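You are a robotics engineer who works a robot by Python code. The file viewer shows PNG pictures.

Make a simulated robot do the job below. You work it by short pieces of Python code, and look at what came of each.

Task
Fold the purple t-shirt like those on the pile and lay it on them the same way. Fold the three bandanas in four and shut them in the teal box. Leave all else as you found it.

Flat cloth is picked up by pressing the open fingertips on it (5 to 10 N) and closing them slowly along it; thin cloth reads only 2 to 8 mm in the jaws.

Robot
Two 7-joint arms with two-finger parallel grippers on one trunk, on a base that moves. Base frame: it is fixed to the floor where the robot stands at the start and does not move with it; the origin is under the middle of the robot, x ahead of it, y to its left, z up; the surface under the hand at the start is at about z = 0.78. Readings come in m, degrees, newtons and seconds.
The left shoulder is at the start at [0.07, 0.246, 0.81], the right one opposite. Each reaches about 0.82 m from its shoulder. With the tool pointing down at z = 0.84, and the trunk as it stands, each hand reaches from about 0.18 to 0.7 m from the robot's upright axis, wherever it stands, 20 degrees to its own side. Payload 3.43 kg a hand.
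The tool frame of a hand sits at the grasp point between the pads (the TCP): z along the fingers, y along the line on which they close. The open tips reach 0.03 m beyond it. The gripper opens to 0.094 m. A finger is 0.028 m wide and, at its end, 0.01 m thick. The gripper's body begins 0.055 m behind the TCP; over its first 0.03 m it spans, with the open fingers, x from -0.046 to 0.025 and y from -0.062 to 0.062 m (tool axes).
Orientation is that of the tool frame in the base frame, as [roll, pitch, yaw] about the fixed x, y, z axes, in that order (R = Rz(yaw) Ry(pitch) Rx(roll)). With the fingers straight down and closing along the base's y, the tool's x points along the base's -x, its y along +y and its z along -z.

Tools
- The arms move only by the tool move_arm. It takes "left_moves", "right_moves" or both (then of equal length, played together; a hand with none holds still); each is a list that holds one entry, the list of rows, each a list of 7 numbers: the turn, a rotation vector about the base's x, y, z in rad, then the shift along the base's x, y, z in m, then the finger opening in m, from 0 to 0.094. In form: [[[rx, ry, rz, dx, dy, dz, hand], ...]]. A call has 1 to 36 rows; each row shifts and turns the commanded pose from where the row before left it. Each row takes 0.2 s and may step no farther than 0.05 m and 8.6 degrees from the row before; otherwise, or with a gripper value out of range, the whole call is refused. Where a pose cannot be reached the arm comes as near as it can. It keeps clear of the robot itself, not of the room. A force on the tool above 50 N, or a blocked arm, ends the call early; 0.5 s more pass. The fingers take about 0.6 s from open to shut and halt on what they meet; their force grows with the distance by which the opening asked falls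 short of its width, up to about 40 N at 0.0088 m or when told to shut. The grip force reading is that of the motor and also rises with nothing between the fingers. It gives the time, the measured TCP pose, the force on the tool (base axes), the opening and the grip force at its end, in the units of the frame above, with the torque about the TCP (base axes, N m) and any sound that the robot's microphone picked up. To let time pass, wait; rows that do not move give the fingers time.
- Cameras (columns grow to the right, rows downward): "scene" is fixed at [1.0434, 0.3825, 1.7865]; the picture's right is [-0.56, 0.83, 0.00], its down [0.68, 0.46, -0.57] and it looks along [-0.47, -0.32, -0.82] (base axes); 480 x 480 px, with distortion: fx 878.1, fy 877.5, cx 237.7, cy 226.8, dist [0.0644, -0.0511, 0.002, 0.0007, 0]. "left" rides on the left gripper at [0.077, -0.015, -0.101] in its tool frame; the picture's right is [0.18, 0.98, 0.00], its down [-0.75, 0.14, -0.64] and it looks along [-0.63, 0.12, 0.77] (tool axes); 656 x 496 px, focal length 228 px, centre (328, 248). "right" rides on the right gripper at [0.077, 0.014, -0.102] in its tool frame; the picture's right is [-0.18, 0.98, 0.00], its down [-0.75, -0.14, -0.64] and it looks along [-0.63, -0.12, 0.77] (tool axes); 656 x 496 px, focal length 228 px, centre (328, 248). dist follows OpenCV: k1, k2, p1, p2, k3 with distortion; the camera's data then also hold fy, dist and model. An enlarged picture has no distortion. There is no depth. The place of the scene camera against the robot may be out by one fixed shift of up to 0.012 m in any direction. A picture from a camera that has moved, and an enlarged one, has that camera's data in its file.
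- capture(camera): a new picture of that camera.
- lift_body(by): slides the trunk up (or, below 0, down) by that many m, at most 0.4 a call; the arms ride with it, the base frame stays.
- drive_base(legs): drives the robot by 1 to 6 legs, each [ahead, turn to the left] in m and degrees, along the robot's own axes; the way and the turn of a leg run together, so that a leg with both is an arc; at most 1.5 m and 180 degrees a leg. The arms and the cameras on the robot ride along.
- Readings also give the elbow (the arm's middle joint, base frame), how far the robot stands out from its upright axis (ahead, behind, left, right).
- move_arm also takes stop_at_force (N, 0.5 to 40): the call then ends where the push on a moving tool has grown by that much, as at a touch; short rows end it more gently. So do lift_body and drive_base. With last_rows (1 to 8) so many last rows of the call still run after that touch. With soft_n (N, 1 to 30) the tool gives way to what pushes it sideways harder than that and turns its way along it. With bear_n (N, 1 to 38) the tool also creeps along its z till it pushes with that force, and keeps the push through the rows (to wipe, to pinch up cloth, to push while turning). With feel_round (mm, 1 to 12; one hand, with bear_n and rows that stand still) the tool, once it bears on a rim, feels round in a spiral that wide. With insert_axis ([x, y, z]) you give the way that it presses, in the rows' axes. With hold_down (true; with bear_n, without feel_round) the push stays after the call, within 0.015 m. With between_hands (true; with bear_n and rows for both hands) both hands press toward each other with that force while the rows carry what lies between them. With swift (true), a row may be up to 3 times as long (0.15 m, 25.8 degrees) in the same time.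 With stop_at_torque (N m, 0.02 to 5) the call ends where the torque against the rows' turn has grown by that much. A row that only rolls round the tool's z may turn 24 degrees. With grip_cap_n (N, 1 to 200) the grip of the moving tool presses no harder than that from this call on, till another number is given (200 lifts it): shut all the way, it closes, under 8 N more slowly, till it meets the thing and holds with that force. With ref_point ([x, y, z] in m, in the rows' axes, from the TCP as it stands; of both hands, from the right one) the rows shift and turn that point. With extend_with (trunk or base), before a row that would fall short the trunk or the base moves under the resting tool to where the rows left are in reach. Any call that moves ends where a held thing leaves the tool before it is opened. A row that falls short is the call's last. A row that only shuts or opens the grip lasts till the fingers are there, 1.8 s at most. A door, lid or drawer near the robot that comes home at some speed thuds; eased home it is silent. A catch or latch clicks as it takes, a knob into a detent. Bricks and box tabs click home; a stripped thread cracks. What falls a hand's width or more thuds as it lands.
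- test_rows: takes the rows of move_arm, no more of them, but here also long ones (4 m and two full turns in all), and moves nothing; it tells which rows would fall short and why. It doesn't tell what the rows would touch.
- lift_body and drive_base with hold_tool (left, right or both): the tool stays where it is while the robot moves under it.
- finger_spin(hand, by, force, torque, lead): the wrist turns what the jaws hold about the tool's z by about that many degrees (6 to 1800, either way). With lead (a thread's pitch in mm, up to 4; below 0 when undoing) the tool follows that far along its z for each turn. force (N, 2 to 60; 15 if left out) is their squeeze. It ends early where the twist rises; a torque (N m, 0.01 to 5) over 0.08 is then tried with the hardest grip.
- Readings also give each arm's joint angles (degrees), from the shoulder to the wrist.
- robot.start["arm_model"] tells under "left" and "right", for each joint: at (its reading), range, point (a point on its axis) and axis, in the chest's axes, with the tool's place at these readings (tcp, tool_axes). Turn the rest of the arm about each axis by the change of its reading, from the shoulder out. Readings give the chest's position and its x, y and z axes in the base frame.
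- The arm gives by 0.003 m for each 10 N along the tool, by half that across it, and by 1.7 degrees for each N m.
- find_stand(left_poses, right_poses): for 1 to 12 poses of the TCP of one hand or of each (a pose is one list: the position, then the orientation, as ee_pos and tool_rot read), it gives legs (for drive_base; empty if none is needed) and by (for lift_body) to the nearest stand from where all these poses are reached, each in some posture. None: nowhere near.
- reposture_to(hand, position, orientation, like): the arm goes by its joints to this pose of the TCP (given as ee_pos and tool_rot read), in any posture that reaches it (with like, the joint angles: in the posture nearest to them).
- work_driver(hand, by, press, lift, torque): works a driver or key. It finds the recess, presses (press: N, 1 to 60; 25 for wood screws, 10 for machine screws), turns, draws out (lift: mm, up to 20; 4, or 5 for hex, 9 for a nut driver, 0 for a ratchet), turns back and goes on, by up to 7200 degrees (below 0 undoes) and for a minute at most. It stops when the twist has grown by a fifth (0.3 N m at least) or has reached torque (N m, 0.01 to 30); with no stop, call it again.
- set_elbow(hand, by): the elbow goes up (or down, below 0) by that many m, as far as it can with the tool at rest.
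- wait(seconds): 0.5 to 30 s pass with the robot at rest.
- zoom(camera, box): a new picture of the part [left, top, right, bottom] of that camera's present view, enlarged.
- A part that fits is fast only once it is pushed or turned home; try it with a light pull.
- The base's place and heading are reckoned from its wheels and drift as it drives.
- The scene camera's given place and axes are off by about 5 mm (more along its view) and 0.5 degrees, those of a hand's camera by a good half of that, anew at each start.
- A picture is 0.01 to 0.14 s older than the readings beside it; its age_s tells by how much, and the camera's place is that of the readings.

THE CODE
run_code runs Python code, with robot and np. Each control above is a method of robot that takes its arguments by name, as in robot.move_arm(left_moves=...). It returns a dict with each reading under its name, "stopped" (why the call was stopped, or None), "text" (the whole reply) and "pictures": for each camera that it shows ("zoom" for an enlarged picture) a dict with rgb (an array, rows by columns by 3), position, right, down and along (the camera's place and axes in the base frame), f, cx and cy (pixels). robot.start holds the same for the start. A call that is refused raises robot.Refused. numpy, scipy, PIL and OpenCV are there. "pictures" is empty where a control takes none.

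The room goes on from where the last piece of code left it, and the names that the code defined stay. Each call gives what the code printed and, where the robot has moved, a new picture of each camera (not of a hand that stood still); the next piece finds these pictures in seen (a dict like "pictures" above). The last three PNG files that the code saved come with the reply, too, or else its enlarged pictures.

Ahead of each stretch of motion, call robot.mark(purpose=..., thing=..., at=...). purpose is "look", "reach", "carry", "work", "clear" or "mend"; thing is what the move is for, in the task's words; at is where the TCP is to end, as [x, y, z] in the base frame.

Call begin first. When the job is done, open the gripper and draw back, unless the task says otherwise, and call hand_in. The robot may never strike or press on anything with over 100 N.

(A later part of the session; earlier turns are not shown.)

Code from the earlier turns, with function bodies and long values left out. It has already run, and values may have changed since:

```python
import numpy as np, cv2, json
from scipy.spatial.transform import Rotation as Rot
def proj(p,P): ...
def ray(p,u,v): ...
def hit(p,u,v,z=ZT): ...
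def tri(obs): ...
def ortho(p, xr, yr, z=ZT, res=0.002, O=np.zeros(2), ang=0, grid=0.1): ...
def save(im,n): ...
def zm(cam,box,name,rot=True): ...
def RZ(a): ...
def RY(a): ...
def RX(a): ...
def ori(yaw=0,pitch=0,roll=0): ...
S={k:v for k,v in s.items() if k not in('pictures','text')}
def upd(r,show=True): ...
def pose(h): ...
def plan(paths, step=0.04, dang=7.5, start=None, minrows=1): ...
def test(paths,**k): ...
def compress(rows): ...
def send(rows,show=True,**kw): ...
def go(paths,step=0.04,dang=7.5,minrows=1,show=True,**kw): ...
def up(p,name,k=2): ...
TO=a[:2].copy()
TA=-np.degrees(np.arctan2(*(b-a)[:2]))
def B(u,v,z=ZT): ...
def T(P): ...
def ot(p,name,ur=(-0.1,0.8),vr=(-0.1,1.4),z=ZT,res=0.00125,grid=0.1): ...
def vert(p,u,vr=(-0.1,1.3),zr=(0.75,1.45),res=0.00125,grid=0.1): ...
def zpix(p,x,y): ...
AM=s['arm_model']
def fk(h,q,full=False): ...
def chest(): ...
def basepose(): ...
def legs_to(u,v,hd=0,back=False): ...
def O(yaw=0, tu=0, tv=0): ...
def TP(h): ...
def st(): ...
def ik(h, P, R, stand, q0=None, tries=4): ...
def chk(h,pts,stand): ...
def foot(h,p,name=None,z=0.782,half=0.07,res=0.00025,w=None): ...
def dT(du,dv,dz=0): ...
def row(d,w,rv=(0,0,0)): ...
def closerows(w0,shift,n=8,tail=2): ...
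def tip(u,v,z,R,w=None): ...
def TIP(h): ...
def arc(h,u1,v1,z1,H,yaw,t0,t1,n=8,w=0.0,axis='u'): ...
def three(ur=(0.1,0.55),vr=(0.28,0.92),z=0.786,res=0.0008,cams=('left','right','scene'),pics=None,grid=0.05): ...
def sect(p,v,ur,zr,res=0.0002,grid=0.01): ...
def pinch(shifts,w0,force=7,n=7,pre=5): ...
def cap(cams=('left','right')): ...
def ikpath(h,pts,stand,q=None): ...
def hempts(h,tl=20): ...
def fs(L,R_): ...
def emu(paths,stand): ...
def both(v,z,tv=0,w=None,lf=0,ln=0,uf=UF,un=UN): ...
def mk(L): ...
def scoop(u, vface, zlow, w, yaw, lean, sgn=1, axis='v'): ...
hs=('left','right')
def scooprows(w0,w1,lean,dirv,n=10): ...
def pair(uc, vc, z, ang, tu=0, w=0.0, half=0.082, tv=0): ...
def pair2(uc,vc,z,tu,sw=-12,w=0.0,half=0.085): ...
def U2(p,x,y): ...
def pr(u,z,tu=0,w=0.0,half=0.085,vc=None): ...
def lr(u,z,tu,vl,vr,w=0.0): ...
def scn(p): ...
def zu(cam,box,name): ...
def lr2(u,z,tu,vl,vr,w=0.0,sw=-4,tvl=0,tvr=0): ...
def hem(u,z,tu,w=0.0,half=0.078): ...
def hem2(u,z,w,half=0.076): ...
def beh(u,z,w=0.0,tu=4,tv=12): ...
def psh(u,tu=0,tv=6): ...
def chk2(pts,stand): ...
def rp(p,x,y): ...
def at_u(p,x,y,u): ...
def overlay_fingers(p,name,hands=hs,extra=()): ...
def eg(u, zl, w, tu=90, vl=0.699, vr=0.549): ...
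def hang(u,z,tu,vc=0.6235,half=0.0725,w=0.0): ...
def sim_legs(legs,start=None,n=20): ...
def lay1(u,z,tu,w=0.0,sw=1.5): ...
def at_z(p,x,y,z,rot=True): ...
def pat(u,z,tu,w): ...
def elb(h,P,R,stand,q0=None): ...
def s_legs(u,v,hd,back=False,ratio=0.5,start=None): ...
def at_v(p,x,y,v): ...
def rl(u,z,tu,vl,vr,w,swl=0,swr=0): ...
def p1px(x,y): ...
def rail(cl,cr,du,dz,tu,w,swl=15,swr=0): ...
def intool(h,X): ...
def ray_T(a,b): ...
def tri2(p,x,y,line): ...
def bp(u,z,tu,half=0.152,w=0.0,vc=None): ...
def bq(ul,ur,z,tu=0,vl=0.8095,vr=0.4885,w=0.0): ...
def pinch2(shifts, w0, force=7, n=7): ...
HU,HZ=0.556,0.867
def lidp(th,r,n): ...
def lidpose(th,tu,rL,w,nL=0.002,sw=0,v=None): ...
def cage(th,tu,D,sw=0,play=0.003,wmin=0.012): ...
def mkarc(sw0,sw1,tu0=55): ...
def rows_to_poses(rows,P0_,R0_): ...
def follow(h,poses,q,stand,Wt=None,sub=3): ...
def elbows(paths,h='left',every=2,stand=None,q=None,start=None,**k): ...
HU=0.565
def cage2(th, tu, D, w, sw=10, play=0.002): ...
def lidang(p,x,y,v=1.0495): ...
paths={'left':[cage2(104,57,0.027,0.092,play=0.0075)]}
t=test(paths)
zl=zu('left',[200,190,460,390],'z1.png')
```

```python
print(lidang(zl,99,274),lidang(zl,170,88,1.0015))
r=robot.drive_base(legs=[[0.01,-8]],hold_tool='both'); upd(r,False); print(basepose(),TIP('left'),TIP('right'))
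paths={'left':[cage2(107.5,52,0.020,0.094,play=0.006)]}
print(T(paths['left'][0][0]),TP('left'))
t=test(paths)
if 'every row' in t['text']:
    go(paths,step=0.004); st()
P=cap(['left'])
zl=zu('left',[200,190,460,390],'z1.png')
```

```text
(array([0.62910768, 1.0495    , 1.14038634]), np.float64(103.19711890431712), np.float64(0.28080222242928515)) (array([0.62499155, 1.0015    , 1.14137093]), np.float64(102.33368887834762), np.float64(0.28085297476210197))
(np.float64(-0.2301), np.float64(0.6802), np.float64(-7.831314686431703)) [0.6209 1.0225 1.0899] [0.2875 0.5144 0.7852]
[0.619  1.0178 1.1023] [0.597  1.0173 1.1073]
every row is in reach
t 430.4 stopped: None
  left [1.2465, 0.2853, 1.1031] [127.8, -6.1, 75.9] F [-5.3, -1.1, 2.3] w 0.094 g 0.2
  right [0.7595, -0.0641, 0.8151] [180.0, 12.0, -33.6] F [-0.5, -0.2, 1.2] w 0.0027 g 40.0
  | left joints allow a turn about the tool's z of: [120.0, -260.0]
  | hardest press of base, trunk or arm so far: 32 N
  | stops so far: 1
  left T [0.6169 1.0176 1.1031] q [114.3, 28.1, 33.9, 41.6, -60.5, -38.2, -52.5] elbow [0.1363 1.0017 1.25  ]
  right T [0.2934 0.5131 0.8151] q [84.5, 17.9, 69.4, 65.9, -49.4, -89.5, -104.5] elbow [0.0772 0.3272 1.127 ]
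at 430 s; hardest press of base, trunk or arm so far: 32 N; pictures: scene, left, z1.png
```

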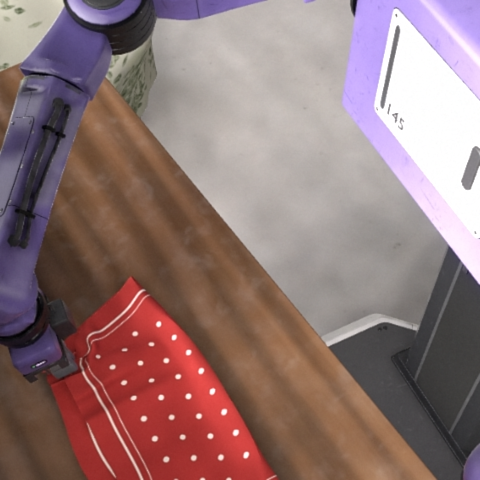

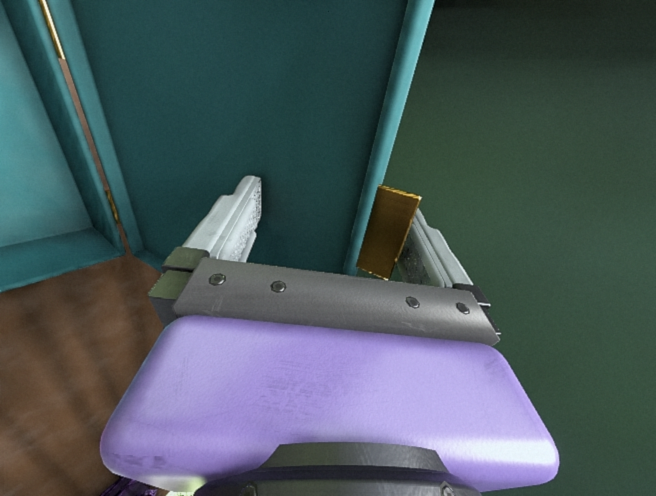

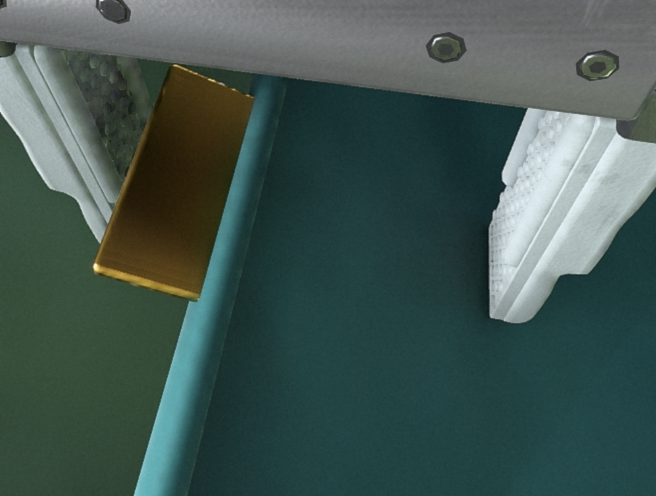

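```python
print(lidang(zl,95,268),lidang(zl,174,66,1.0015))
sc=scn(seen['scene']); print('M',T(hit(sc,131,277,0.787)),T(hit(sc,165,305,0.787)))
Pl,Rl=pose('left'); d=Rl.apply([0,0,1])
robot.mark(purpose='reach',thing='red bandana: end of the crease',at=list(map(float,B(0.147,0.485,0.815))))
paths={'left':[(Pl-0.02*d+dT(0,0,0.002),Rl,0.094),(Pl-0.06*d+dT(-0.01,0,0.002),Rl,0.094),tip(0.44,0.97,1.06,O(-75,45,5),0.07),tip(0.28,0.78,0.93,O(-45,20),0.05),tip(0.17,0.56,0.85,O(-10,5,-5),0.036),tip(0.15,0.495,0.815,O(0,0),0.034)]}
elbows(paths); t=test(paths)
if 'every row' in t['text']:
    go({'left':paths['left'][:2]},step=0.018,show=False)
    P1_=cap(['left'])
    go({'left':paths['left'][2:]}); st()
    P=cap(['left','scene'])
    save(np.ascontiguousarray(P1_['left']['rgb'][::-1,::-1]),'l.png')
    save(foot('left',P['left'],half=0.06,res=0.00025,z=0.785),'f.png')
```

```text
(array([0.6443579 , 1.0495    , 1.13728743]), np.float64(106.36253471057206), np.float64(0.2816965940368372)) (array([0.63594817, 1.0015    , 1.13904692]), np.float64(104.61681278984645), np.float64(0.2811461700443123))
M [0.1551 0.4482 0.787 ] [0.1398 0.5102 0.787 ]
left elbow v max 1.071 at [0.007 1.071 1.37 ] u max 0.11 | j5 -88.0 -26.0 j2 -26.0 j4 122.0 j7 -43.0 93.0 end [0.086 0.739 1.256]
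every row is in reach
t 438.0 stopped: None
  left [0.6205, -0.0279, 0.8443] [-179.7, -0.1, 158.5] F [-0.7, 0.2, 0.4] w 0.0348 g 0.1
  right [0.7599, -0.0644, 0.8147] [180.0, 12.0, -33.6] F [-0.5, 0.4, 0.8] w 0.0027 g 39.5
  | left joints allow a turn about the tool's z of: [290.0, -10.0]
  | hardest press of base, trunk or arm so far: 32 N
  | stops so far: 1
  left T [0.1508 0.4954 0.8443] q [109.8, -19.7, 48.5, 79.4, -39.0, -58.5, 102.2] elbow [0.1105 0.7634 1.235 ]
  right T [0.2939 0.513  0.8147] q [84.6, 17.9, 69.4, 66.0, -49.4, -89.6, -104.4] elbow [0.0776 0.3263 1.126 ]
at 438 s; hardest press of base, trunk or arm so far: 32 N; pictures: scene, left, l.png, f.png
```

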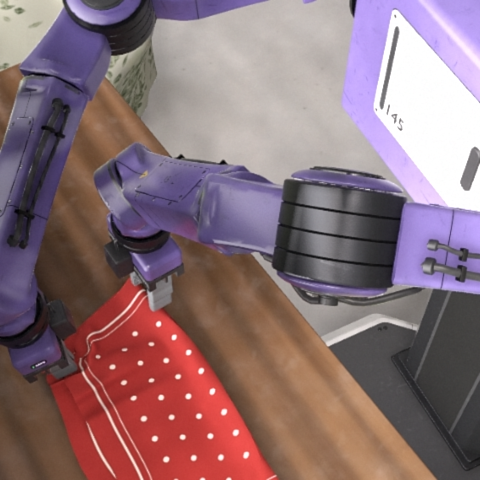

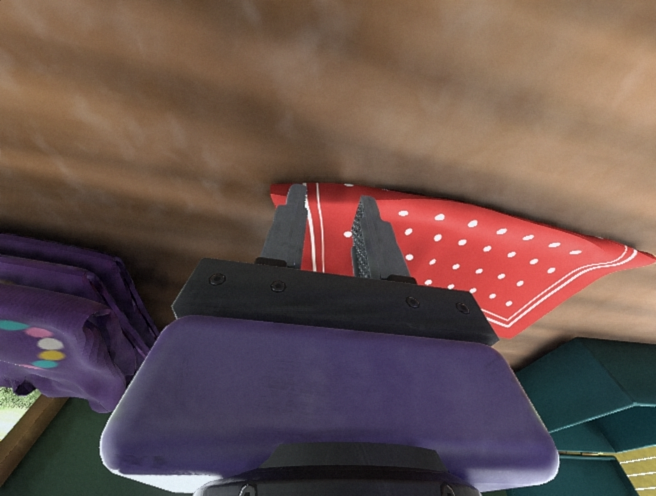

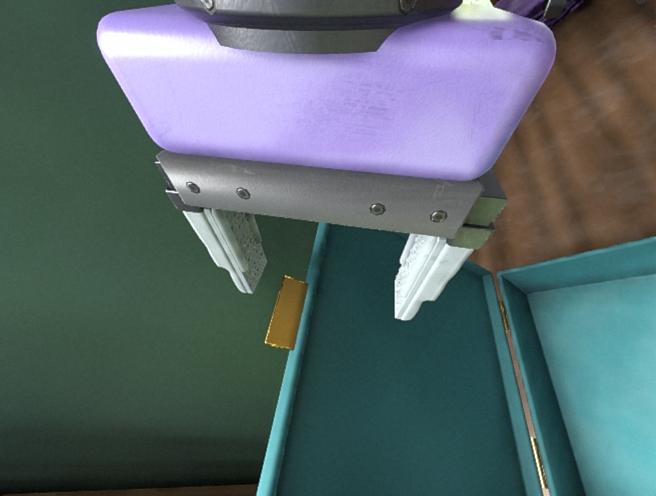

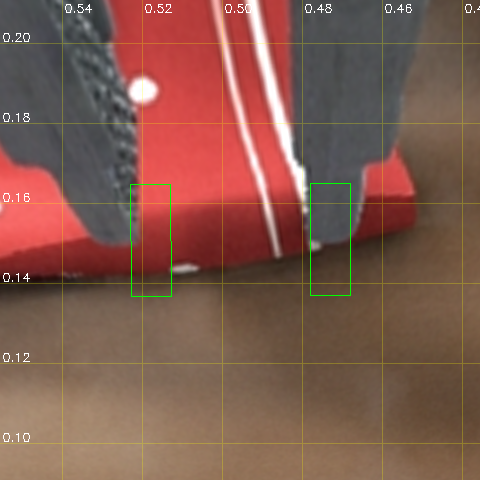

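```python
Rm=O(10,0)
paths={'left':[tip(0.160,0.480,0.80,Rm,0.034),tip(0.160,0.480,0.7855,Rm,0.034)]}
t=test(paths)
if 'every row' in t['text']:
    go(paths,show=False,step=0.015)
    pinch2({'left':dT(-0.015*0.17,0.015*0.98,0)},{'left':0.034},force=7,n=8)
    robot.mark(purpose='carry',thing='red bandana: into the teal box',at=list(map(float,B(0.25,0.95,1.15))))
    paths={'left':[tip(0.150,0.505,0.82,O(5,0),0.0),tip(0.147,0.53,0.865,O(0,0),0.0)],'right':[tip(0.288,0.520,0.82,RZ(-8)*O(180,-12),0.0),tip(0.290,0.535,0.865,O(180,-12),0.0)]}
    t=test(paths)
    if 'every row' in t['text']:
        go(paths,step=0.02)
        P=cap(['left','right','scene'])
        zl=zu('left',[180,200,520,460],'z1.png'); zr=zu('right',[160,200,500,460],'z2.png')
```

```text
every row is in reach
touch {'left': (array([0.1599, 0.4799, 0.7823]), [0.0, 0.8, 9.3])} None
t 442.8 stopped: None
  left [0.6261, -0.0327, 0.8125] [179.9, -0.2, 168.4] F [-0.9, -2.1, 7.3] w 0.0078 g 19.8
  right [0.7596, -0.0642, 0.815] [180.0, 12.0, -33.6] F [-1.2, 0.3, 1.2] w 0.0027 g 39.2
  | left joints allow a turn about the tool's z of: [300.0, -40.0]
  | hardest press of base, trunk or arm so far: 32 N
  | stops so far: 1
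every row is in reach
t 444.5 stopped: None
  left [0.6307, 0.0072, 0.892] [-179.9, 0.3, 158.3] F [1.4, -1.2, -0.5] w 0.0022 g 40.2
  right [0.7701, -0.0449, 0.8941] [-179.9, 12.1, -21.8] F [-2.0, 0.7, 0.6] w 0.0027 g 40.1
  | left joints allow a turn about the tool's z of: [310.0, -70.0]
  | right joints allow a turn about the tool's z of: [320.0, -90.0]
  | hardest press of base, trunk or arm so far: 32 N
  | stops so far: 1
at 445 s; hardest press of base, trunk or arm so far: 32 N; pictures: scene, right, left, z1.png, z2.png
```

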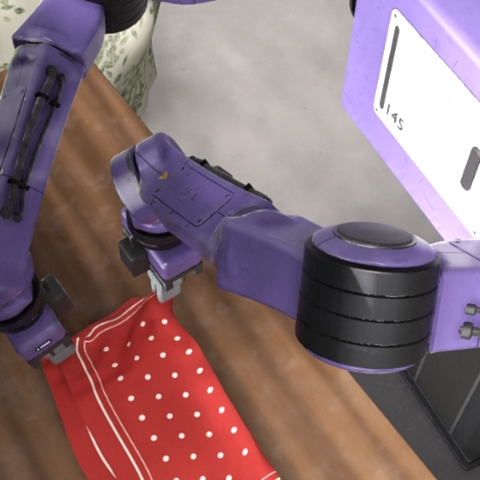

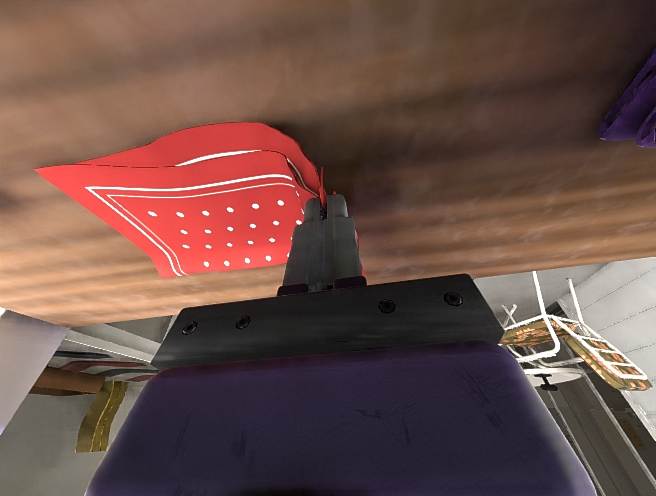

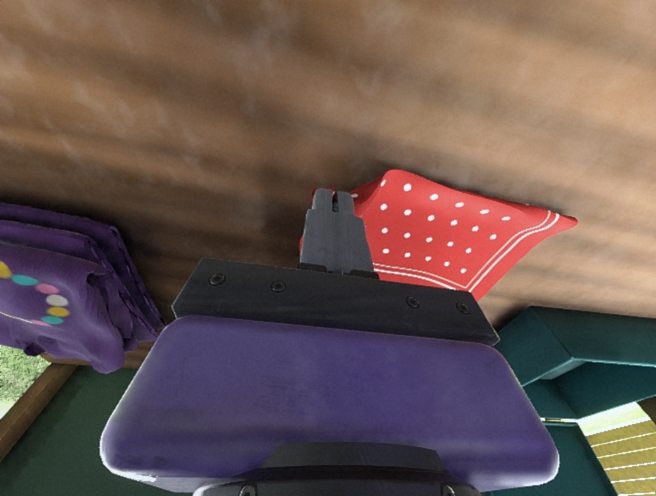

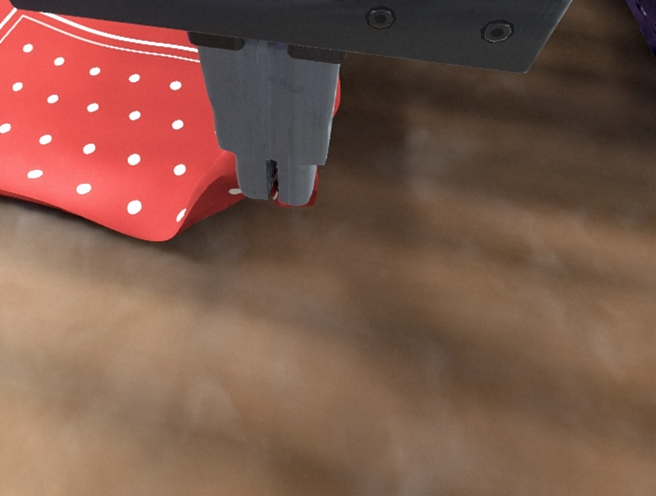

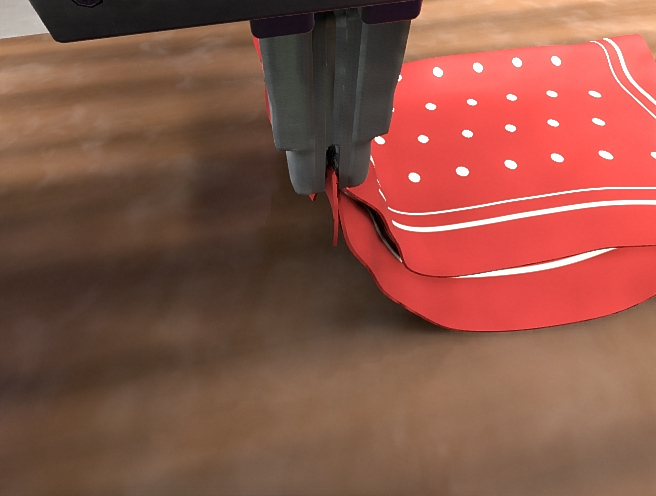

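```python
zl=zu('left',[280,255,380,330],'z1.png'); zr=zu('right',[290,255,390,330],'z2.png'); zs=zu('scene',[30,260,210,400],'z3.png')
```

```text
at 445 s; hardest press of base, trunk or arm so far: 32 N; pictures: z1.png, z2.png, z3.png
```

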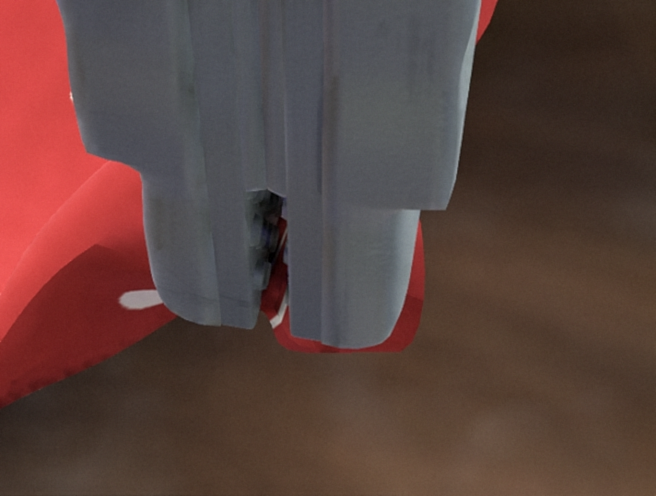

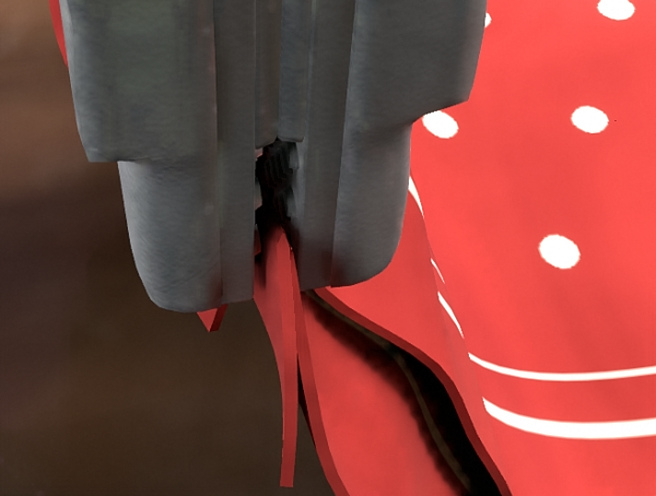

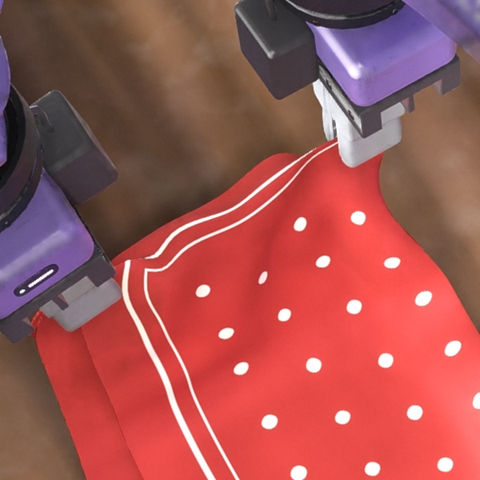

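```python
OBS={'pillar':((-0.03,0.16),(1.222,1.45),(0,2.2)),'wall':((-0.10,0.0),(1.29,1.5),(0,2.2)),'postL':((0.43,0.475),(1.165,1.205),(0.78,1.42)),'postR':((0.425,0.47),(-0.015,0.02),(0.78,1.42)),
 'rail':((0.425,0.47),(0,1.2),(1.35,1.39)),'blue':((0.41,0.47),(0.42,0.785),(1.185,1.39)),'orange':((0.41,0.47),(0.04,0.395),(1.185,1.39)),
 'boxF':((0.308,0.317),(0.9,1.157),(0.78,0.868)),'boxR':((0.308,0.567),(0.898,0.907),(0.78,0.868)),'boxL':((0.308,0.567),(1.148,1.157),(0.78,0.868)),'boxB':((0.557,0.567),(0.9,1.157),(0.78,0.868)),
 'lid':((0.568,0.66),(0.9,1.157),(0.868,1.14)),'pile':((0.25,0.51),(0.105,0.315),(0.78,0.855)),'back':((0.70,0.8),(0,1.2),(0.78,1.8))}
def handpts(h,w):
    sy=-1 if h=='left' else 1; L=[]
    for sg in(1,-1):
        for z in(0.024,0.0,-0.025,-0.05):
            for x in(-0.008,0.008): L.append((x,sg*(w/2+0.005+max(0,0.024-z)*0.06),z,0.007+max(0,0.024-z)*0.06,'finger'))
    hw=max(0.05,w/2+0.016)
    for x in(-0.038,0.017):
        for y in np.linspace(-hw+0.008,hw-0.008,5):
            for z in(-0.063,-0.085,-0.11): L.append((x,y,z,0.009,'body'))
    L+=[(0.08,sy*0.015,-0.105,0.026,'cam'),(0.055,sy*0.01,-0.125,0.015,'stalk'),(-0.04,0,-0.12,0.028,'motor'),(0,0,-0.145,0.05,'ring'),(0,0,-0.19,0.075,'wrist')]
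    return L
def Tv(X):
    X=np.atleast_2d(X); a=np.radians(TA); d=X[:,:2]-np.array(TO[:2]); return np.c_[d[:,0]*np.cos(a)+d[:,1]*np.sin(a),-d[:,0]*np.sin(a)+d[:,1]*np.cos(a),X[:,2]]
def clear(paths,stand=None,q0=None,start=None,lim=0.03,skip=(),**k):
    rows=plan(paths,start=start,**k); stand=stand or (*basepose(),S['chest position'][2]); out={}
    for h in rows:
        p0=start[h][:2] if start else pose(h); po=rows_to_poses(rows[h],*p0)
        o=follow(h,po,(q0[h] if q0 else S[h+'_joint angles']),stand); best={}
        for i,((Pp,R),(q_,E)) in enumerate(zip(po,o)):
            L=handpts(h,rows[h][i][6]); X=Tv(Pp+R.apply([l[:3] for l in L])); rad=[l[3] for l in L]; nm=[l[4] for l in L]
            Wp=Tv(Pp-R.apply([0,0,0.19]))[0]
            X=np.vstack([X,E]+[E+(Wp-E)*f for f in(0.25,0.5,0.75)]); rad+=[0.088,0.065,0.055,0.055]; nm+=['elbow']+['forearm']*3
            for k_,bx in OBS.items():
                if k_ in skip: continue
                bx=np.array(bx); dd=np.linalg.norm(np.maximum(0,np.maximum(bx[:,0]-X,X-bx[:,1])),axis=1)-rad; j=dd.argmin()
                if dd[j]<best.get(k_,(9,))[0]: best[k_]=(round(float(dd[j]),3),nm[j],i)
        Q=np.array([q_ for q_,_ in o]); rg=np.array(AM[h]['range']); mg=np.minimum(Q-rg[:,0],rg[:,1]-Q).min(0)
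        print(' ',h,len(po),'rows',{k_:v for k_,v in best.items() if v[0]<lim},'joint margin',np.round(mg).astype(int))
        out[h]=o[-1][0]
    return out
def strip(uc,vc,z,ang,tu=0,tv=0,w=0.0,half=0.07,lean=12):
    # ang 0: as picked up (left hand near, right far); ang -90: left hand on the left. tu/tv in table axes
    a=np.radians(ang); du,dv=half*np.cos(a),half*np.sin(a); Q=RZ(TA)*RX(tv)*RY(-tu)*RZ(-TA)
    return tip(uc-du,vc-dv,z,Q*RZ(ang)*O(0,0),w),tip(uc+du,vc+dv,z,Q*RZ(ang)*O(180,-lean),w)
def carry_pose(pp,b0,b1):
    # poses that the hands have after the base went from b0 to b1
    Q=RZ(b1[2]-b0[2]); return tuple((B(b1[0],b1[1],0)+Q.apply(P_-B(b0[0],b0[1],0)),Q*R_,w_) for P_,R_,w_ in pp)
b0=basepose(); cz=1.165
A1=[strip(0.225,0.60,0.95,-12),strip(0.245,0.68,1.04,-50,8),strip(0.27,0.70,1.13,-90,22)]
qa=clear(mk(A1)); test(mk(A1))
legs=[[0.045,28]]; b1=tuple(sim_legs(legs)[-1]); sp=carry_pose(A1[-1],b0,b1); print(b1,[np.round(T(x[0]+x[1].apply([0,0,.03])),3) for x in sp])
C1=[strip(0.27,1.01,1.16,-82,30,8),strip(0.34,1.03,1.16,-90,35,12),strip(0.34,1.03,1.10,-90,35,14),strip(0.41,1.03,1.075,-90,38,18),strip(0.47,1.03,1.03,-90,42,22),strip(0.50,1.03,0.96,-90,42,22),strip(0.46,1.03,0.89,-90,30,15),strip(0.41,1.03,0.83,-90,12,6),strip(0.393,1.03,0.80,-90,5,3)]
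clear(mk(C1),stand=(*b1,cz),q0=qa,start={'left':sp[0],'right':sp[1]})
test({h:mk(A1)[h]+emu(mk(C1),(*b1,cz))[h] for h in hs})
```

```text
left 14 rows {} joint margin [ 42  24  68  23 116  56  63]
  right 14 rows {'blue': (-0.0, 'wrist', 2)} joint margin [ 32  34  74  44 123  59  71]
every row is in reach
(np.float64(-0.18580332286456258), np.float64(0.6849876647184342), np.float64(20.168685313568297)) [array([0.214, 0.999, 1.13 ]), array([0.279, 0.875, 1.13 ])]
  left 18 rows {'pillar': (-0.042, 'elbow', 7), 'wall': (-0.0, 'elbow', 2), 'postL': (0.014, 'cam', 12), 'boxF': (0.023, 'body', 17)} joint margin [ 45  35  58  29  57  56 109]
  right 18 rows {'boxF': (0.021, 'body', 17), 'boxR': (0.01, 'body', 17)} joint margin [ 24  14  83  36  62  97 123]
every row is in reach
at 445 s; hardest press of base, trunk or arm so far: 32 N; pictures: scene
```

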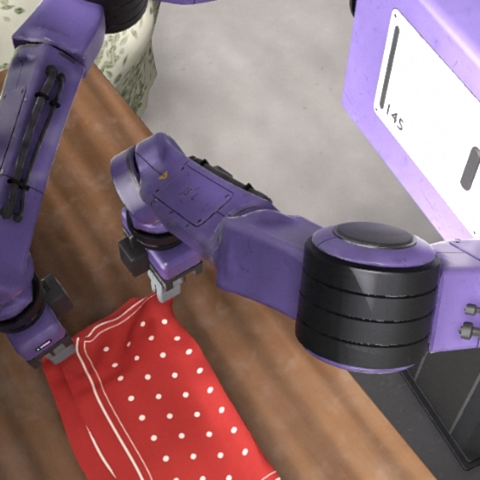

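```python
A1=[strip(0.205,0.595,0.945,-14,8),strip(0.225,0.675,1.04,-52,18),strip(0.27,0.70,1.13,-90,26,10)]
qa=clear(mk(A1)); test(mk(A1))
for legs in ([[0.045,28]],[[0.02,32]],[[0.06,34]]):
  b1=tuple(sim_legs(legs)[-1]); sp=carry_pose(A1[-1],b0,b1)
  for tv,tu in((24,30),(32,30),(32,40)):
    C1=[strip(0.27,1.01,1.16,-82,tu,tv-6),strip(0.34,1.03,1.16,-90,tu,tv),strip(0.34,1.03,1.10,-90,tu,tv),strip(0.41,1.03,1.075,-90,tu+3,tv),strip(0.47,1.03,1.03,-90,tu+6,tv),strip(0.50,1.03,0.96,-90,tu+6,tv),strip(0.46,1.03,0.89,-90,25,tv-6),strip(0.41,1.03,0.83,-90,10,12),strip(0.393,1.03,0.80,-90,3,5)]
    print(legs,tv,tu)
    clear(mk(C1),stand=(*b1,cz),q0=qa,start={'left':sp[0],'right':sp[1]})
```

```text
left 14 rows {} joint margin [ 35  23  75  13 111  54  60]
  right 14 rows {} joint margin [ 37  41  75  36 111  66  73]
every row is in reach
[[0.045, 28]] 24 30
  left 18 rows {'pillar': (-0.034, 'elbow', 6), 'wall': (0.007, 'elbow', 2), 'postL': (0.012, 'cam', 12), 'boxF': (0.026, 'body', 17)} joint margin [ 38  31  63  25  66  54 108]
  right 18 rows {'blue': (0.014, 'wrist', 10), 'boxF': (0.023, 'body', 17), 'boxR': (0.008, 'body', 17)} joint margin [ 27  17  79  35  70 102 134]
[[0.045, 28]] 32 30
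  left 20 rows {'pillar': (-0.033, 'elbow', 7), 'wall': (0.012, 'elbow', 3), 'postL': (0.022, 'wrist', 19), 'boxF': (0.026, 'body', 19)} joint margin [ 37  31  62  25  60  52 108]
  right 20 rows {'blue': (0.01, 'wrist', 11), 'boxF': (0.023, 'body', 19), 'boxR': (0.008, 'body', 19)} joint margin [ 26  16  79  35  48 103 118]
[[0.045, 28]] 32 40
  left 21 rows {'pillar': (-0.036, 'elbow', 8), 'wall': (0.003, 'elbow', 4), 'postL': (0.022, 'wrist', 20), 'boxF': (0.026, 'body', 20)} joint margin [ 37  31  62  22  46  54 108]
  right 21 rows {'boxF': (0.023, 'body', 20), 'boxR': (0.008, 'body', 20)} joint margin [ 22 -13  80  35  20 106  72]
[[0.02, 32]] 24 30
  left 19 rows {'pillar': (-0.008, 'elbow', 7), 'wall': (0.028, 'elbow', 3), 'postL': (0.012, 'cam', 13), 'boxF': (0.026, 'body', 18)} joint margin [39 15 59 12 71 55 98]
  right 19 rows {'blue': (0.014, 'wrist', 11), 'boxF': (0.023, 'body', 18), 'boxR': (0.008, 'body', 18)} joint margin [ 28  22  80  34  70 101 135]
[[0.02, 32]] 32 30
  left 20 rows {'pillar': (-0.005, 'elbow', 7), 'postL': (0.022, 'wrist', 19), 'boxF': (0.026, 'body', 19)} joint margin [38  9 58  6 63 54 98]
  right 20 rows {'blue': (0.01, 'wrist', 11), 'boxF': (0.023, 'body', 19), 'boxR': (0.008, 'body', 19)} joint margin [ 27  21  80  34  50 102 122]
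[[0.02, 32]] 32 40
  left 22 rows {'pillar': (-0.011, 'elbow', 9), 'wall': (0.024, 'elbow', 4), 'postL': (0.022, 'wrist', 21), 'boxF': (0.026, 'body', 21)} joint margin [ 38  12  57   9  50  55 101]
  right 22 rows {'boxF': (0.023, 'body', 21), 'boxR': (0.008, 'body', 21)} joint margin [ 23  -8  80  33  20 105  74]
[[0.06, 34]] 24 30
  left 19 rows {'pillar': (-0.029, 'elbow', 7), 'wall': (0.012, 'elbow', 3), 'postL': (0.012, 'cam', 13), 'boxF': (0.026, 'body', 18)} joint margin [38 14 59  5 66 55 99]
  right 19 rows {'blue': (0.014, 'wrist', 11), 'boxF': (0.023, 'body', 18), 'boxR': (0.008, 'body', 18)} joint margin [ 22  30  80  36  56 104 125]
[[0.06, 34]] 32 30
  left 20 rows {'pillar': (-0.026, 'elbow', 7), 'wall': (0.018, 'elbow', 3), 'postL': (0.022, 'wrist', 19), 'boxF': (0.026, 'body', 19)} joint margin [37 14 58  5 59 53 99]
  right 20 rows {'blue': (0.01, 'wrist', 11), 'boxF': (0.023, 'body', 19), 'boxR': (0.008, 'body', 19)} joint margin [ 23  29  80  31  35 107 112]
[[0.06, 34]] 32 40
  left 22 rows {'pillar': (-0.032, 'elbow', 9), 'wall': (0.009, 'elbow', 5), 'postL': (0.022, 'wrist', 21), 'boxF': (0.026, 'body', 21)} joint margin [37 14 57  5 47 55 99]
  right 22 rows {'boxF': (0.023, 'body', 21), 'boxR': (0.008, 'body', 21)} joint margin [ 18 -10  80  27  23 107  78]
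at 445 s; hardest press of base, trunk or arm so far: 32 N; pictures: scene
```

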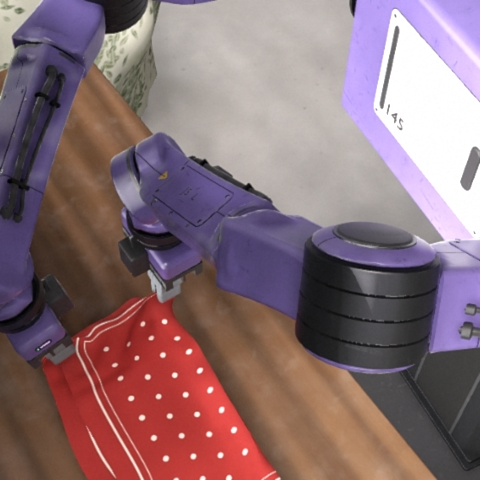

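```python
def swivel(h,q,dz):
    q=np.array(q,float);p0,A0=fk(h,q);z0=fk(h,q,True)[2][3][2];zprev=z0
    for it in range(200):
        p_,A=fk(h,q);J=np.zeros((6,7));g=np.zeros(7);ze=fk(h,q,True)[2][3][2]
        if (ze-z0)*np.sign(dz)>=abs(dz) or (it>2 and (ze-zprev)*np.sign(dz)<1e-4): break
        zprev=ze
        for j in range(7):
            dq=q.copy();dq[j]+=0.01;p2,A2,js=fk(h,dq,True);J[:,j]=np.r_[p2-p_,Rot.from_matrix(A2@A.T).as_rotvec()]/0.01;g[j]=(js[3][2]-ze)/0.01
        n=np.linalg.svd(J)[2][-1];n*=np.sign(n@g)*np.sign(dz)
        q=q+n*1.0+np.linalg.pinv(J)@np.r_[p0-p_,Rot.from_matrix(A0@A.T).as_rotvec()]
    return q
def C1f(tu=32,tv=18): return [strip(0.27,1.01,1.16,-82,tu,tv-6),strip(0.34,1.03,1.16,-90,tu,tv),strip(0.34,1.03,1.10,-90,tu,tv),strip(0.41,1.03,1.075,-90,tu+4,tv+2),strip(0.47,1.03,1.03,-90,tu+9,tv+4),strip(0.50,1.03,0.96,-90,tu+10,tv+4),strip(0.46,1.03,0.89,-90,28,14),strip(0.41,1.03,0.83,-90,12,7),strip(0.393,1.03,0.80,-90,4,3)]
print(np.round(qa['left']),fk('left',qa['left'],True)[2][3])
for legs in ([[0.03,30]],):
  b1=tuple(sim_legs(legs)[-1]); sp=carry_pose(A1[-1],b0,b1)
  for dz in (0.03,0.05,0.07):
    q2=dict(qa);q2['left']=swivel('left',qa['left'],dz); print(dz,np.round(q2['left']),fk('left',q2['left'],True)[2][3])
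    clear(mk(C1f()),stand=(*b1,cz),q0=q2,start={'left':sp[0],'right':sp[1]},lim=0.05)
```

```text
[ 134.   41.   72.  115.  -48. -110.   20.] [0.24794811 0.41297239 0.15886741]
0.03 [ 143.   37.   62.  115.  -47. -101.   15.] [0.22787179 0.40116827 0.18917309]
  left 19 rows {'pillar': (-0.013, 'elbow', 7), 'wall': (0.027, 'elbow', 3), 'postL': (0.013, 'cam', 13), 'boxF': (0.025, 'body', 18), 'boxL': (0.033, 'finger', 18)} joint margin [29 22 68 12 68 65 99]
  right 19 rows {'blue': (0.035, 'wrist', 11), 'boxF': (0.022, 'body', 18), 'boxR': (0.01, 'body', 18)} joint margin [ 28  17  80  32  57 100 129]
0.05 [149.  34.  55. 115. -45. -94.  11.] [0.21319847 0.38967373 0.20889993]
  left 19 rows {'pillar': (-0.004, 'elbow', 7), 'wall': (0.037, 'elbow', 3), 'postL': (0.013, 'cam', 13), 'boxF': (0.025, 'body', 18), 'boxL': (0.033, 'finger', 18)} joint margin [23 21 73 12 72 71 99]
  right 19 rows {'blue': (0.035, 'wrist', 11), 'boxF': (0.022, 'body', 18), 'boxR': (0.01, 'body', 18)} joint margin [ 28  17  80  32  57 100 129]
0.07 [155.  30.  49. 115. -43. -87.   6.] [0.19632159 0.37364753 0.22920272]
  left 19 rows {'pillar': (0.006, 'elbow', 7), 'postL': (0.013, 'cam', 13), 'boxF': (0.025, 'body', 18), 'boxL': (0.033, 'finger', 18)} joint margin [16 21 79 12 77 78 98]
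  right 19 rows {'blue': (0.035, 'wrist', 11), 'boxF': (0.022, 'body', 18), 'boxR': (0.01, 'body', 18)} joint margin [ 28  17  80  32  57 100 129]
at 445 s; hardest press of base, trunk or arm so far: 32 N; pictures: none, as the robot has not moved
```

```python
def strip(uc,vc,z,ang,tu=0,tv=0,w=0.0,half=0.07,lean=12,sw=0,tvr=None):
    a=np.radians(ang); du,dv=half*np.cos(a),half*np.sin(a)
    Q=RZ(TA+sw)*RX(tv)*RY(-tu)*RZ(-TA); Qr=RZ(TA+sw)*RX(tv if tvr is None else tvr)*RY(-tu)*RZ(-TA)
    return tip(uc-du,vc-dv,z,Q*RZ(ang)*O(0,0),w),tip(uc+du,vc+dv,z,Qr*RZ(ang)*O(180,-lean),w)
def C1f(tu=32,tv=26,vc=1.027):
    S_=lambda u,z,a,b,vv=vc,ang=-90: strip(u,vv,z,ang,a,b,tvr=b-8 if b>10 else b*0.2)
    return [S_(0.27,1.16,tu,tv-6,1.0,-82),S_(0.34,1.16,tu,tv),S_(0.34,1.10,tu,tv),S_(0.41,1.075,tu+4,tv),S_(0.47,1.03,tu+9,tv),S_(0.50,0.96,tu+10,tv),S_(0.46,0.89,28,18),S_(0.41,0.83,12,10),S_(0.393,0.80,4,6)]
for legs in ([[0.02,30]],[[0.0,32]]):
  b1=tuple(sim_legs(legs)[-1]); sp=carry_pose(A1[-1],b0,b1)
  for dz in (0.07,0.095):
    q2=dict(qa);q2['left']=swivel('left',qa['left'],dz); print(legs,dz,np.round(q2['left']))
    for tu,tv in((32,26),(22,26)):
        clear(mk(C1f(tu,tv)),stand=(*b1,cz),q0=q2,start={'left':sp[0],'right':sp[1]},lim=0.045)
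  test({h:mk(A1)[h]+emu(mk(C1f()),(*b1,cz))[h] for h in hs})
```

```text
[[0.02, 30]] 0.07 [155.  30.  49. 115. -43. -87.   6.]
  left 20 rows {'pillar': (0.02, 'elbow', 7), 'postL': (0.02, 'cam', 13), 'boxF': (0.024, 'body', 19), 'boxL': (0.037, 'finger', 19)} joint margin [16 18 78  9 76 77 99]
  right 20 rows {'blue': (0.037, 'wrist', 11), 'boxF': (0.023, 'body', 19), 'boxR': (0.011, 'body', 19)} joint margin [ 27  11  80  19  70  94 140]
  left 18 rows {'pillar': (0.032, 'elbow', 6), 'postL': (0.017, 'cam', 12), 'boxF': (0.024, 'body', 17), 'boxL': (0.037, 'finger', 17)} joint margin [ 18   4  76 -15  93  75  84]
  right 18 rows {'blue': (0.008, 'wrist', 10), 'boxF': (0.023, 'body', 17), 'boxR': (0.011, 'body', 17)} joint margin [ 32  11  79  19  92  94 153]
[[0.02, 30]] 0.095 [163.  24.  41. 115. -39. -78.  -1.]
  left 20 rows {'pillar': (0.041, 'elbow', 8), 'postL': (0.02, 'cam', 13), 'boxF': (0.024, 'body', 19), 'boxL': (0.037, 'finger', 19)} joint margin [ 8 18 85  9 84 87 98]
  right 20 rows {'blue': (0.037, 'wrist', 11), 'boxF': (0.023, 'body', 19), 'boxR': (0.011, 'body', 19)} joint margin [ 27  11  80  19  70  94 140]
  left 18 rows {'postL': (0.017, 'cam', 12), 'boxF': (0.024, 'body', 17), 'boxL': (0.037, 'finger', 17)} joint margin [ 10   5  84 -15 101  81  84]
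  right 18 rows {'blue': (0.008, 'wrist', 10), 'boxF': (0.023, 'body', 17), 'boxR': (0.011, 'body', 17)} joint margin [ 32  11  79  19  92  94 153]
left hand would fall short: row 33, 34 (row 33: the arm is stretched; short by 0.004 m and 1.0 degrees; no clear posture reaches the last pose from here; it does with the base 0.1 m ahead and 0.0 to the left; it does with the tool turned by [-23.0, -18.0, -3.0] degrees about the base axes; with extend_with the robot looks for a place from which the rows are in reach)
[[0.0, 32]] 0.07 [155.  30.  49. 115. -43. -87.   6.]
  left 20 rows {'pillar': (0.038, 'elbow', 7), 'postL': (0.021, 'cam', 14), 'boxF': (0.024, 'body', 19), 'boxL': (0.037, 'finger', 19)} joint margin [17 13 75  9 83 78 94]
  right 20 rows {'blue': (0.037, 'wrist', 11), 'boxF': (0.023, 'body', 19), 'boxR': (0.011, 'body', 19)} joint margin [ 28  11  80  13  71  92 143]
  left 19 rows {'postL': (0.017, 'cam', 13), 'boxF': (0.024, 'body', 18), 'boxL': (0.037, 'finger', 18)} joint margin [19 13 84 12 98 75 99]
  right 19 rows {'blue': (0.008, 'wrist', 11), 'boxF': (0.023, 'body', 18), 'boxR': (0.011, 'body', 18)} joint margin [ 33  11  79  13  93  93 150]
[[0.0, 32]] 0.095 [163.  24.  41. 115. -39. -78.  -1.]
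  left 20 rows {'postL': (0.021, 'cam', 14), 'boxF': (0.024, 'body', 19), 'boxL': (0.037, 'finger', 19)} joint margin [10 12 83  9 90 87 93]
  right 20 rows {'blue': (0.037, 'wrist', 11), 'boxF': (0.023, 'body', 19), 'boxR': (0.011, 'body', 19)} joint margin [ 28  11  80  13  71  92 143]
  left 19 rows {'postL': (0.017, 'cam', 13), 'boxF': (0.024, 'body', 18), 'boxL': (0.037, 'finger', 18)} joint margin [ 12  12  92  12 107  81  98]
  right 19 rows {'blue': (0.008, 'wrist', 11), 'boxF': (0.023, 'body', 18), 'boxR': (0.011, 'body', 18)} joint margin [ 33  11  79  13  93  93 150]
left hand would fall short: row 28, 31, 32, 33 (row 28: the arm is stretched; short by 0.029 m and 5.0 degrees; no clear posture reaches the last pose from here; it does with the base 0.1 m ahead and 0.0 to the left; with extend_with the robot looks for a place from which the rows are in reach)
right hand would fall short: row 33 (row 33: the arm is stretched; short by 0.005 m and 1.0 degrees; the last pose is in reach with the trunk moved by -0.05 m; with extend_with the robot looks for a place from which the rows are in reach)
at 445 s; hardest press of base, trunk or arm so far: 32 N; pictures: scene
```

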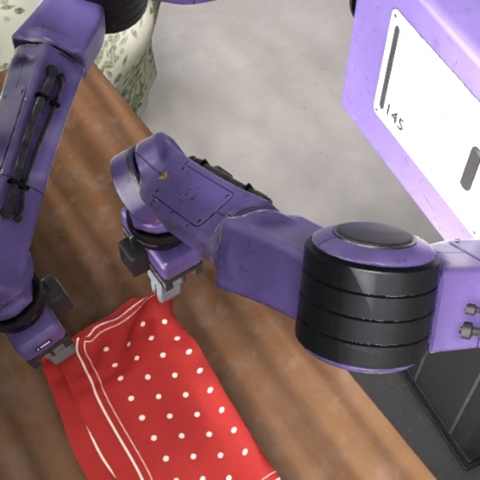

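```python
A1=[strip(0.205,0.595,0.945,-14,8),strip(0.225,0.675,1.04,-52,18),strip(0.27,0.70,1.135,-90,26,10)]
r=go(mk(A1),step=0.03); st()
if r['stopped'] is None:
    r=robot.set_elbow(hand='left',by=0.09); upd(r,False); st()
P=cap(['left','right','scene'])
```

```text
t 448.3 stopped: None
  left [0.8178, 0.1838, 1.1618] [153.6, -10.0, 68.4] F [-1.8, -1.9, 0.5] w 0.0022 g 40.0
  right [0.765, 0.0486, 1.1593] [-152.4, 20.7, -105.8] F [-1.3, 0.2, -3.3] w 0.0027 g 40.6
  | left joints allow a turn about the tool's z of: [220.0, -180.0]
  | right joints allow a turn about the tool's z of: [240.0, -180.0]
  | hardest press of base, trunk or arm so far: 32 N
  | stops so far: 1
  left T [0.256  0.765  1.1618] q [134.9, 40.3, 71.5, 115.4, -47.1, -110.3, 20.3] elbow [0.0687 1.0556 1.327 ]
  right T [0.2569 0.6199 1.1593] q [132.6, 31.4, 69.8, 107.5, -52.2, -61.6, -8.7] elbow [-0.0126  0.2743  1.334 ]
  left T [0.2562 0.7655 1.1614] q [161.2, 26.0, 43.5, 115.4, -40.1, -81.2, 1.1] elbow [-0.0072  1.0082  1.412 ]
  right T [0.2572 0.6204 1.1593] q [132.6, 31.3, 69.8, 107.5, -52.1, -61.6, -8.8] elbow [-0.0126  0.2743  1.334 ]
at 450 s; hardest press of base, trunk or arm so far: 32 N; pictures: scene, right, left
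```

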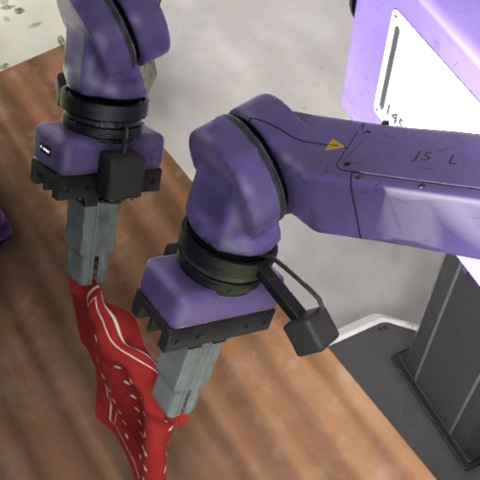

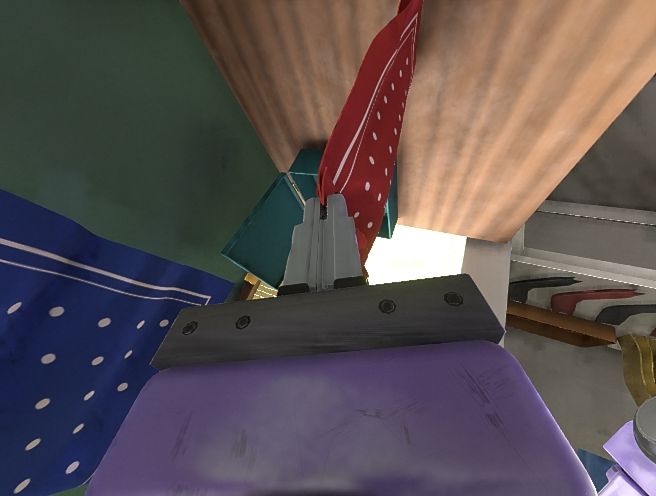

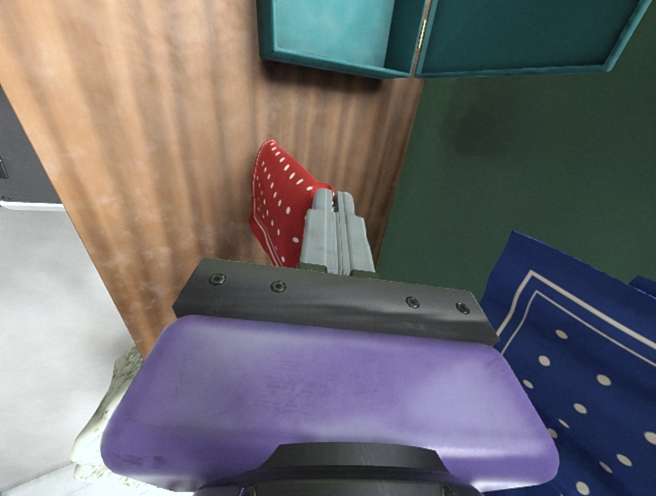

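```python
sc=scn(P['scene'])
for z in (0.81,0.82,0.83,0.84): print(z,T(hit(P['left'],272,139,z)),T(hit(sc,96,412,z)),T(hit(P['right'],405,0,z)))
X,e_=tri([(sc,96,412),(P['right'],408,-3)]);print(T(X),e_)
print('box',T(hit(P['left'],259,57,0.867)),T(hit(P['left'],411,76,0.867)))
b0=basepose();legs=[[0.025,29.5]];b1=tuple(sim_legs(legs)[-1]);cz=S['chest position'][2]
now=tuple((*pose(h),0.0) for h in hs); sp=carry_pose(now,b0,b1)
def C1f(tu=32,tv=26,vc=1.027):
    S_=lambda u,z,a,b,vv=vc,ang=-90: strip(u,vv,z,ang,a,b,tvr=b-8 if b>10 else b*0.2)
    return [S_(0.27,1.165,tu,tv-6,1.0,-82),S_(0.34,1.165,tu,tv),S_(0.34,1.10,tu,tv),S_(0.41,1.075,tu+4,tv),S_(0.47,1.03,tu+9,tv),S_(0.50,0.96,tu+11,tv),S_(0.46,0.89,32,18),S_(0.41,0.83,18,10),S_(0.393,0.80,10,6)]
clear(mk(C1f()),stand=(*b1,cz),q0={h:S[h+'_joint angles'] for h in hs},start={'left':sp[0],'right':sp[1]},lim=0.045)
test(emu(mk(C1f()),(*b1,cz)))
E=np.array(T(S['left_elbow']))
for u,v,h_ in sim_legs(legs)[::4]:
    e=RZ(h_-b0[2]).apply(E-np.array([b0[0],b0[1],0]))+np.array([u,v,0]); print(np.round(e,3),end=' ')
```

```text
0.81 [0.3263 0.7733 0.81  ] [0.2871 0.6004 0.81  ] [0.2954 0.6364 0.81  ]
0.82 [0.3234 0.7745 0.82  ] [0.2881 0.6049 0.82  ] [0.2932 0.6333 0.82  ]
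0.83 [0.3206 0.7757 0.83  ] [0.289  0.6093 0.83  ] [0.2911 0.6302 0.83  ]
0.84 [0.3178 0.7769 0.84  ] [0.29   0.6138 0.84  ] [0.2889 0.6272 0.84  ]
[0.2872 0.6204 0.8509] [0.004131287574241688, 0.004131287574241311]
box [0.2943 0.8787 0.867 ] [0.5683 0.8985 0.867 ]
  left 19 rows {'pillar': (0.03, 'elbow', 7), 'postL': (0.021, 'cam', 13), 'boxF': (0.013, 'body', 18), 'boxL': (0.037, 'finger', 18)} joint margin [ 10  28  86  26  78  84 103]
  right 19 rows {'blue': (0.036, 'wrist', 11), 'boxF': (0.013, 'body', 18), 'boxR': (0.007, 'body', 18)} joint margin [ 27  17  79  37  68 100 139]
every row is in reach
[-0.007  1.008  1.412] [-0.037  1.029  1.412] [-0.069  1.047  1.412] [-0.103  1.061  1.412] [-0.137  1.071  1.412] [-0.173  1.078  1.412]
at 450 s; hardest press of base, trunk or arm so far: 32 N; pictures: scene
```

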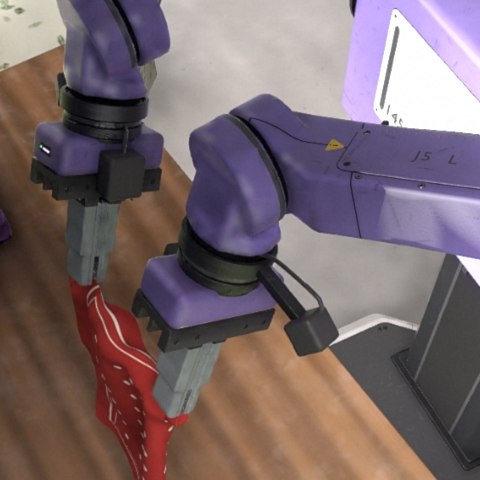

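```python
r=robot.drive_base(legs=legs); upd(r,False); print(basepose(),TIP('left'),TIP('right'))
def S_(u,z,a,b,vv=1.027,ang=-90,w=0.0,half=0.07): return strip(u,vv,z,ang,a,b,w,half,tvr=b-8 if b>10 else b*0.2)
paths=mk([S_(0.265,1.175,30,18,1.0,-80),S_(0.315,1.18,30,24)])
clear(paths,lim=0.045); t=test(paths)
if 'every row' in t['text'] and r['stopped'] is None:
    go(paths,step=0.025); st()
    P=cap(['left','right'])
    save(np.hstack([ot(P[c],None,(0.25,0.62),(0.85,1.2),0.867,0.0007,0.05) for c in hs]),'o1.png')
```

```text
(np.float64(-0.2026), np.float64(0.6822), np.float64(21.668685313568297)) [0.187  1.0066 1.1352] [0.2552 0.885  1.1341]
  left 5 rows {} joint margin [ 10  53  97  30 106  83 127]
  right 5 rows {} joint margin [ 28  32  79  40 109  94 148]
every row is in reach
t 455.4 stopped: None
  left [0.9764, 0.4654, 1.2034] [149.9, -24.0, 68.6] F [-1.7, -3.0, 0.8] w 0.0022 g 40.1
  right [0.9243, 0.3336, 1.2031] [-147.2, 26.2, -104.8] F [-1.2, -0.6, -3.2] w 0.0027 g 40.0
  | left joints allow a turn about the tool's z of: [130.0, -270.0]
  | right joints allow a turn about the tool's z of: [140.0, -190.0]
  | hardest press of base, trunk or arm so far: 32 N
  | stops so far: 1
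  left T [0.2994 1.0853 1.2034] q [141.8, 31.0, 52.1, 91.0, -59.0, -79.5, -43.6] elbow [-0.1141  1.1228  1.358 ]
  right T [0.2997 0.9435 1.2031] q [140.0, 9.2, 61.6, 87.2, -55.6, -61.2, 23.5] elbow [0.1419 0.5327 1.378 ]
at 457 s; hardest press of base, trunk or arm so far: 32 N; pictures: scene, right, left, o1.png
```

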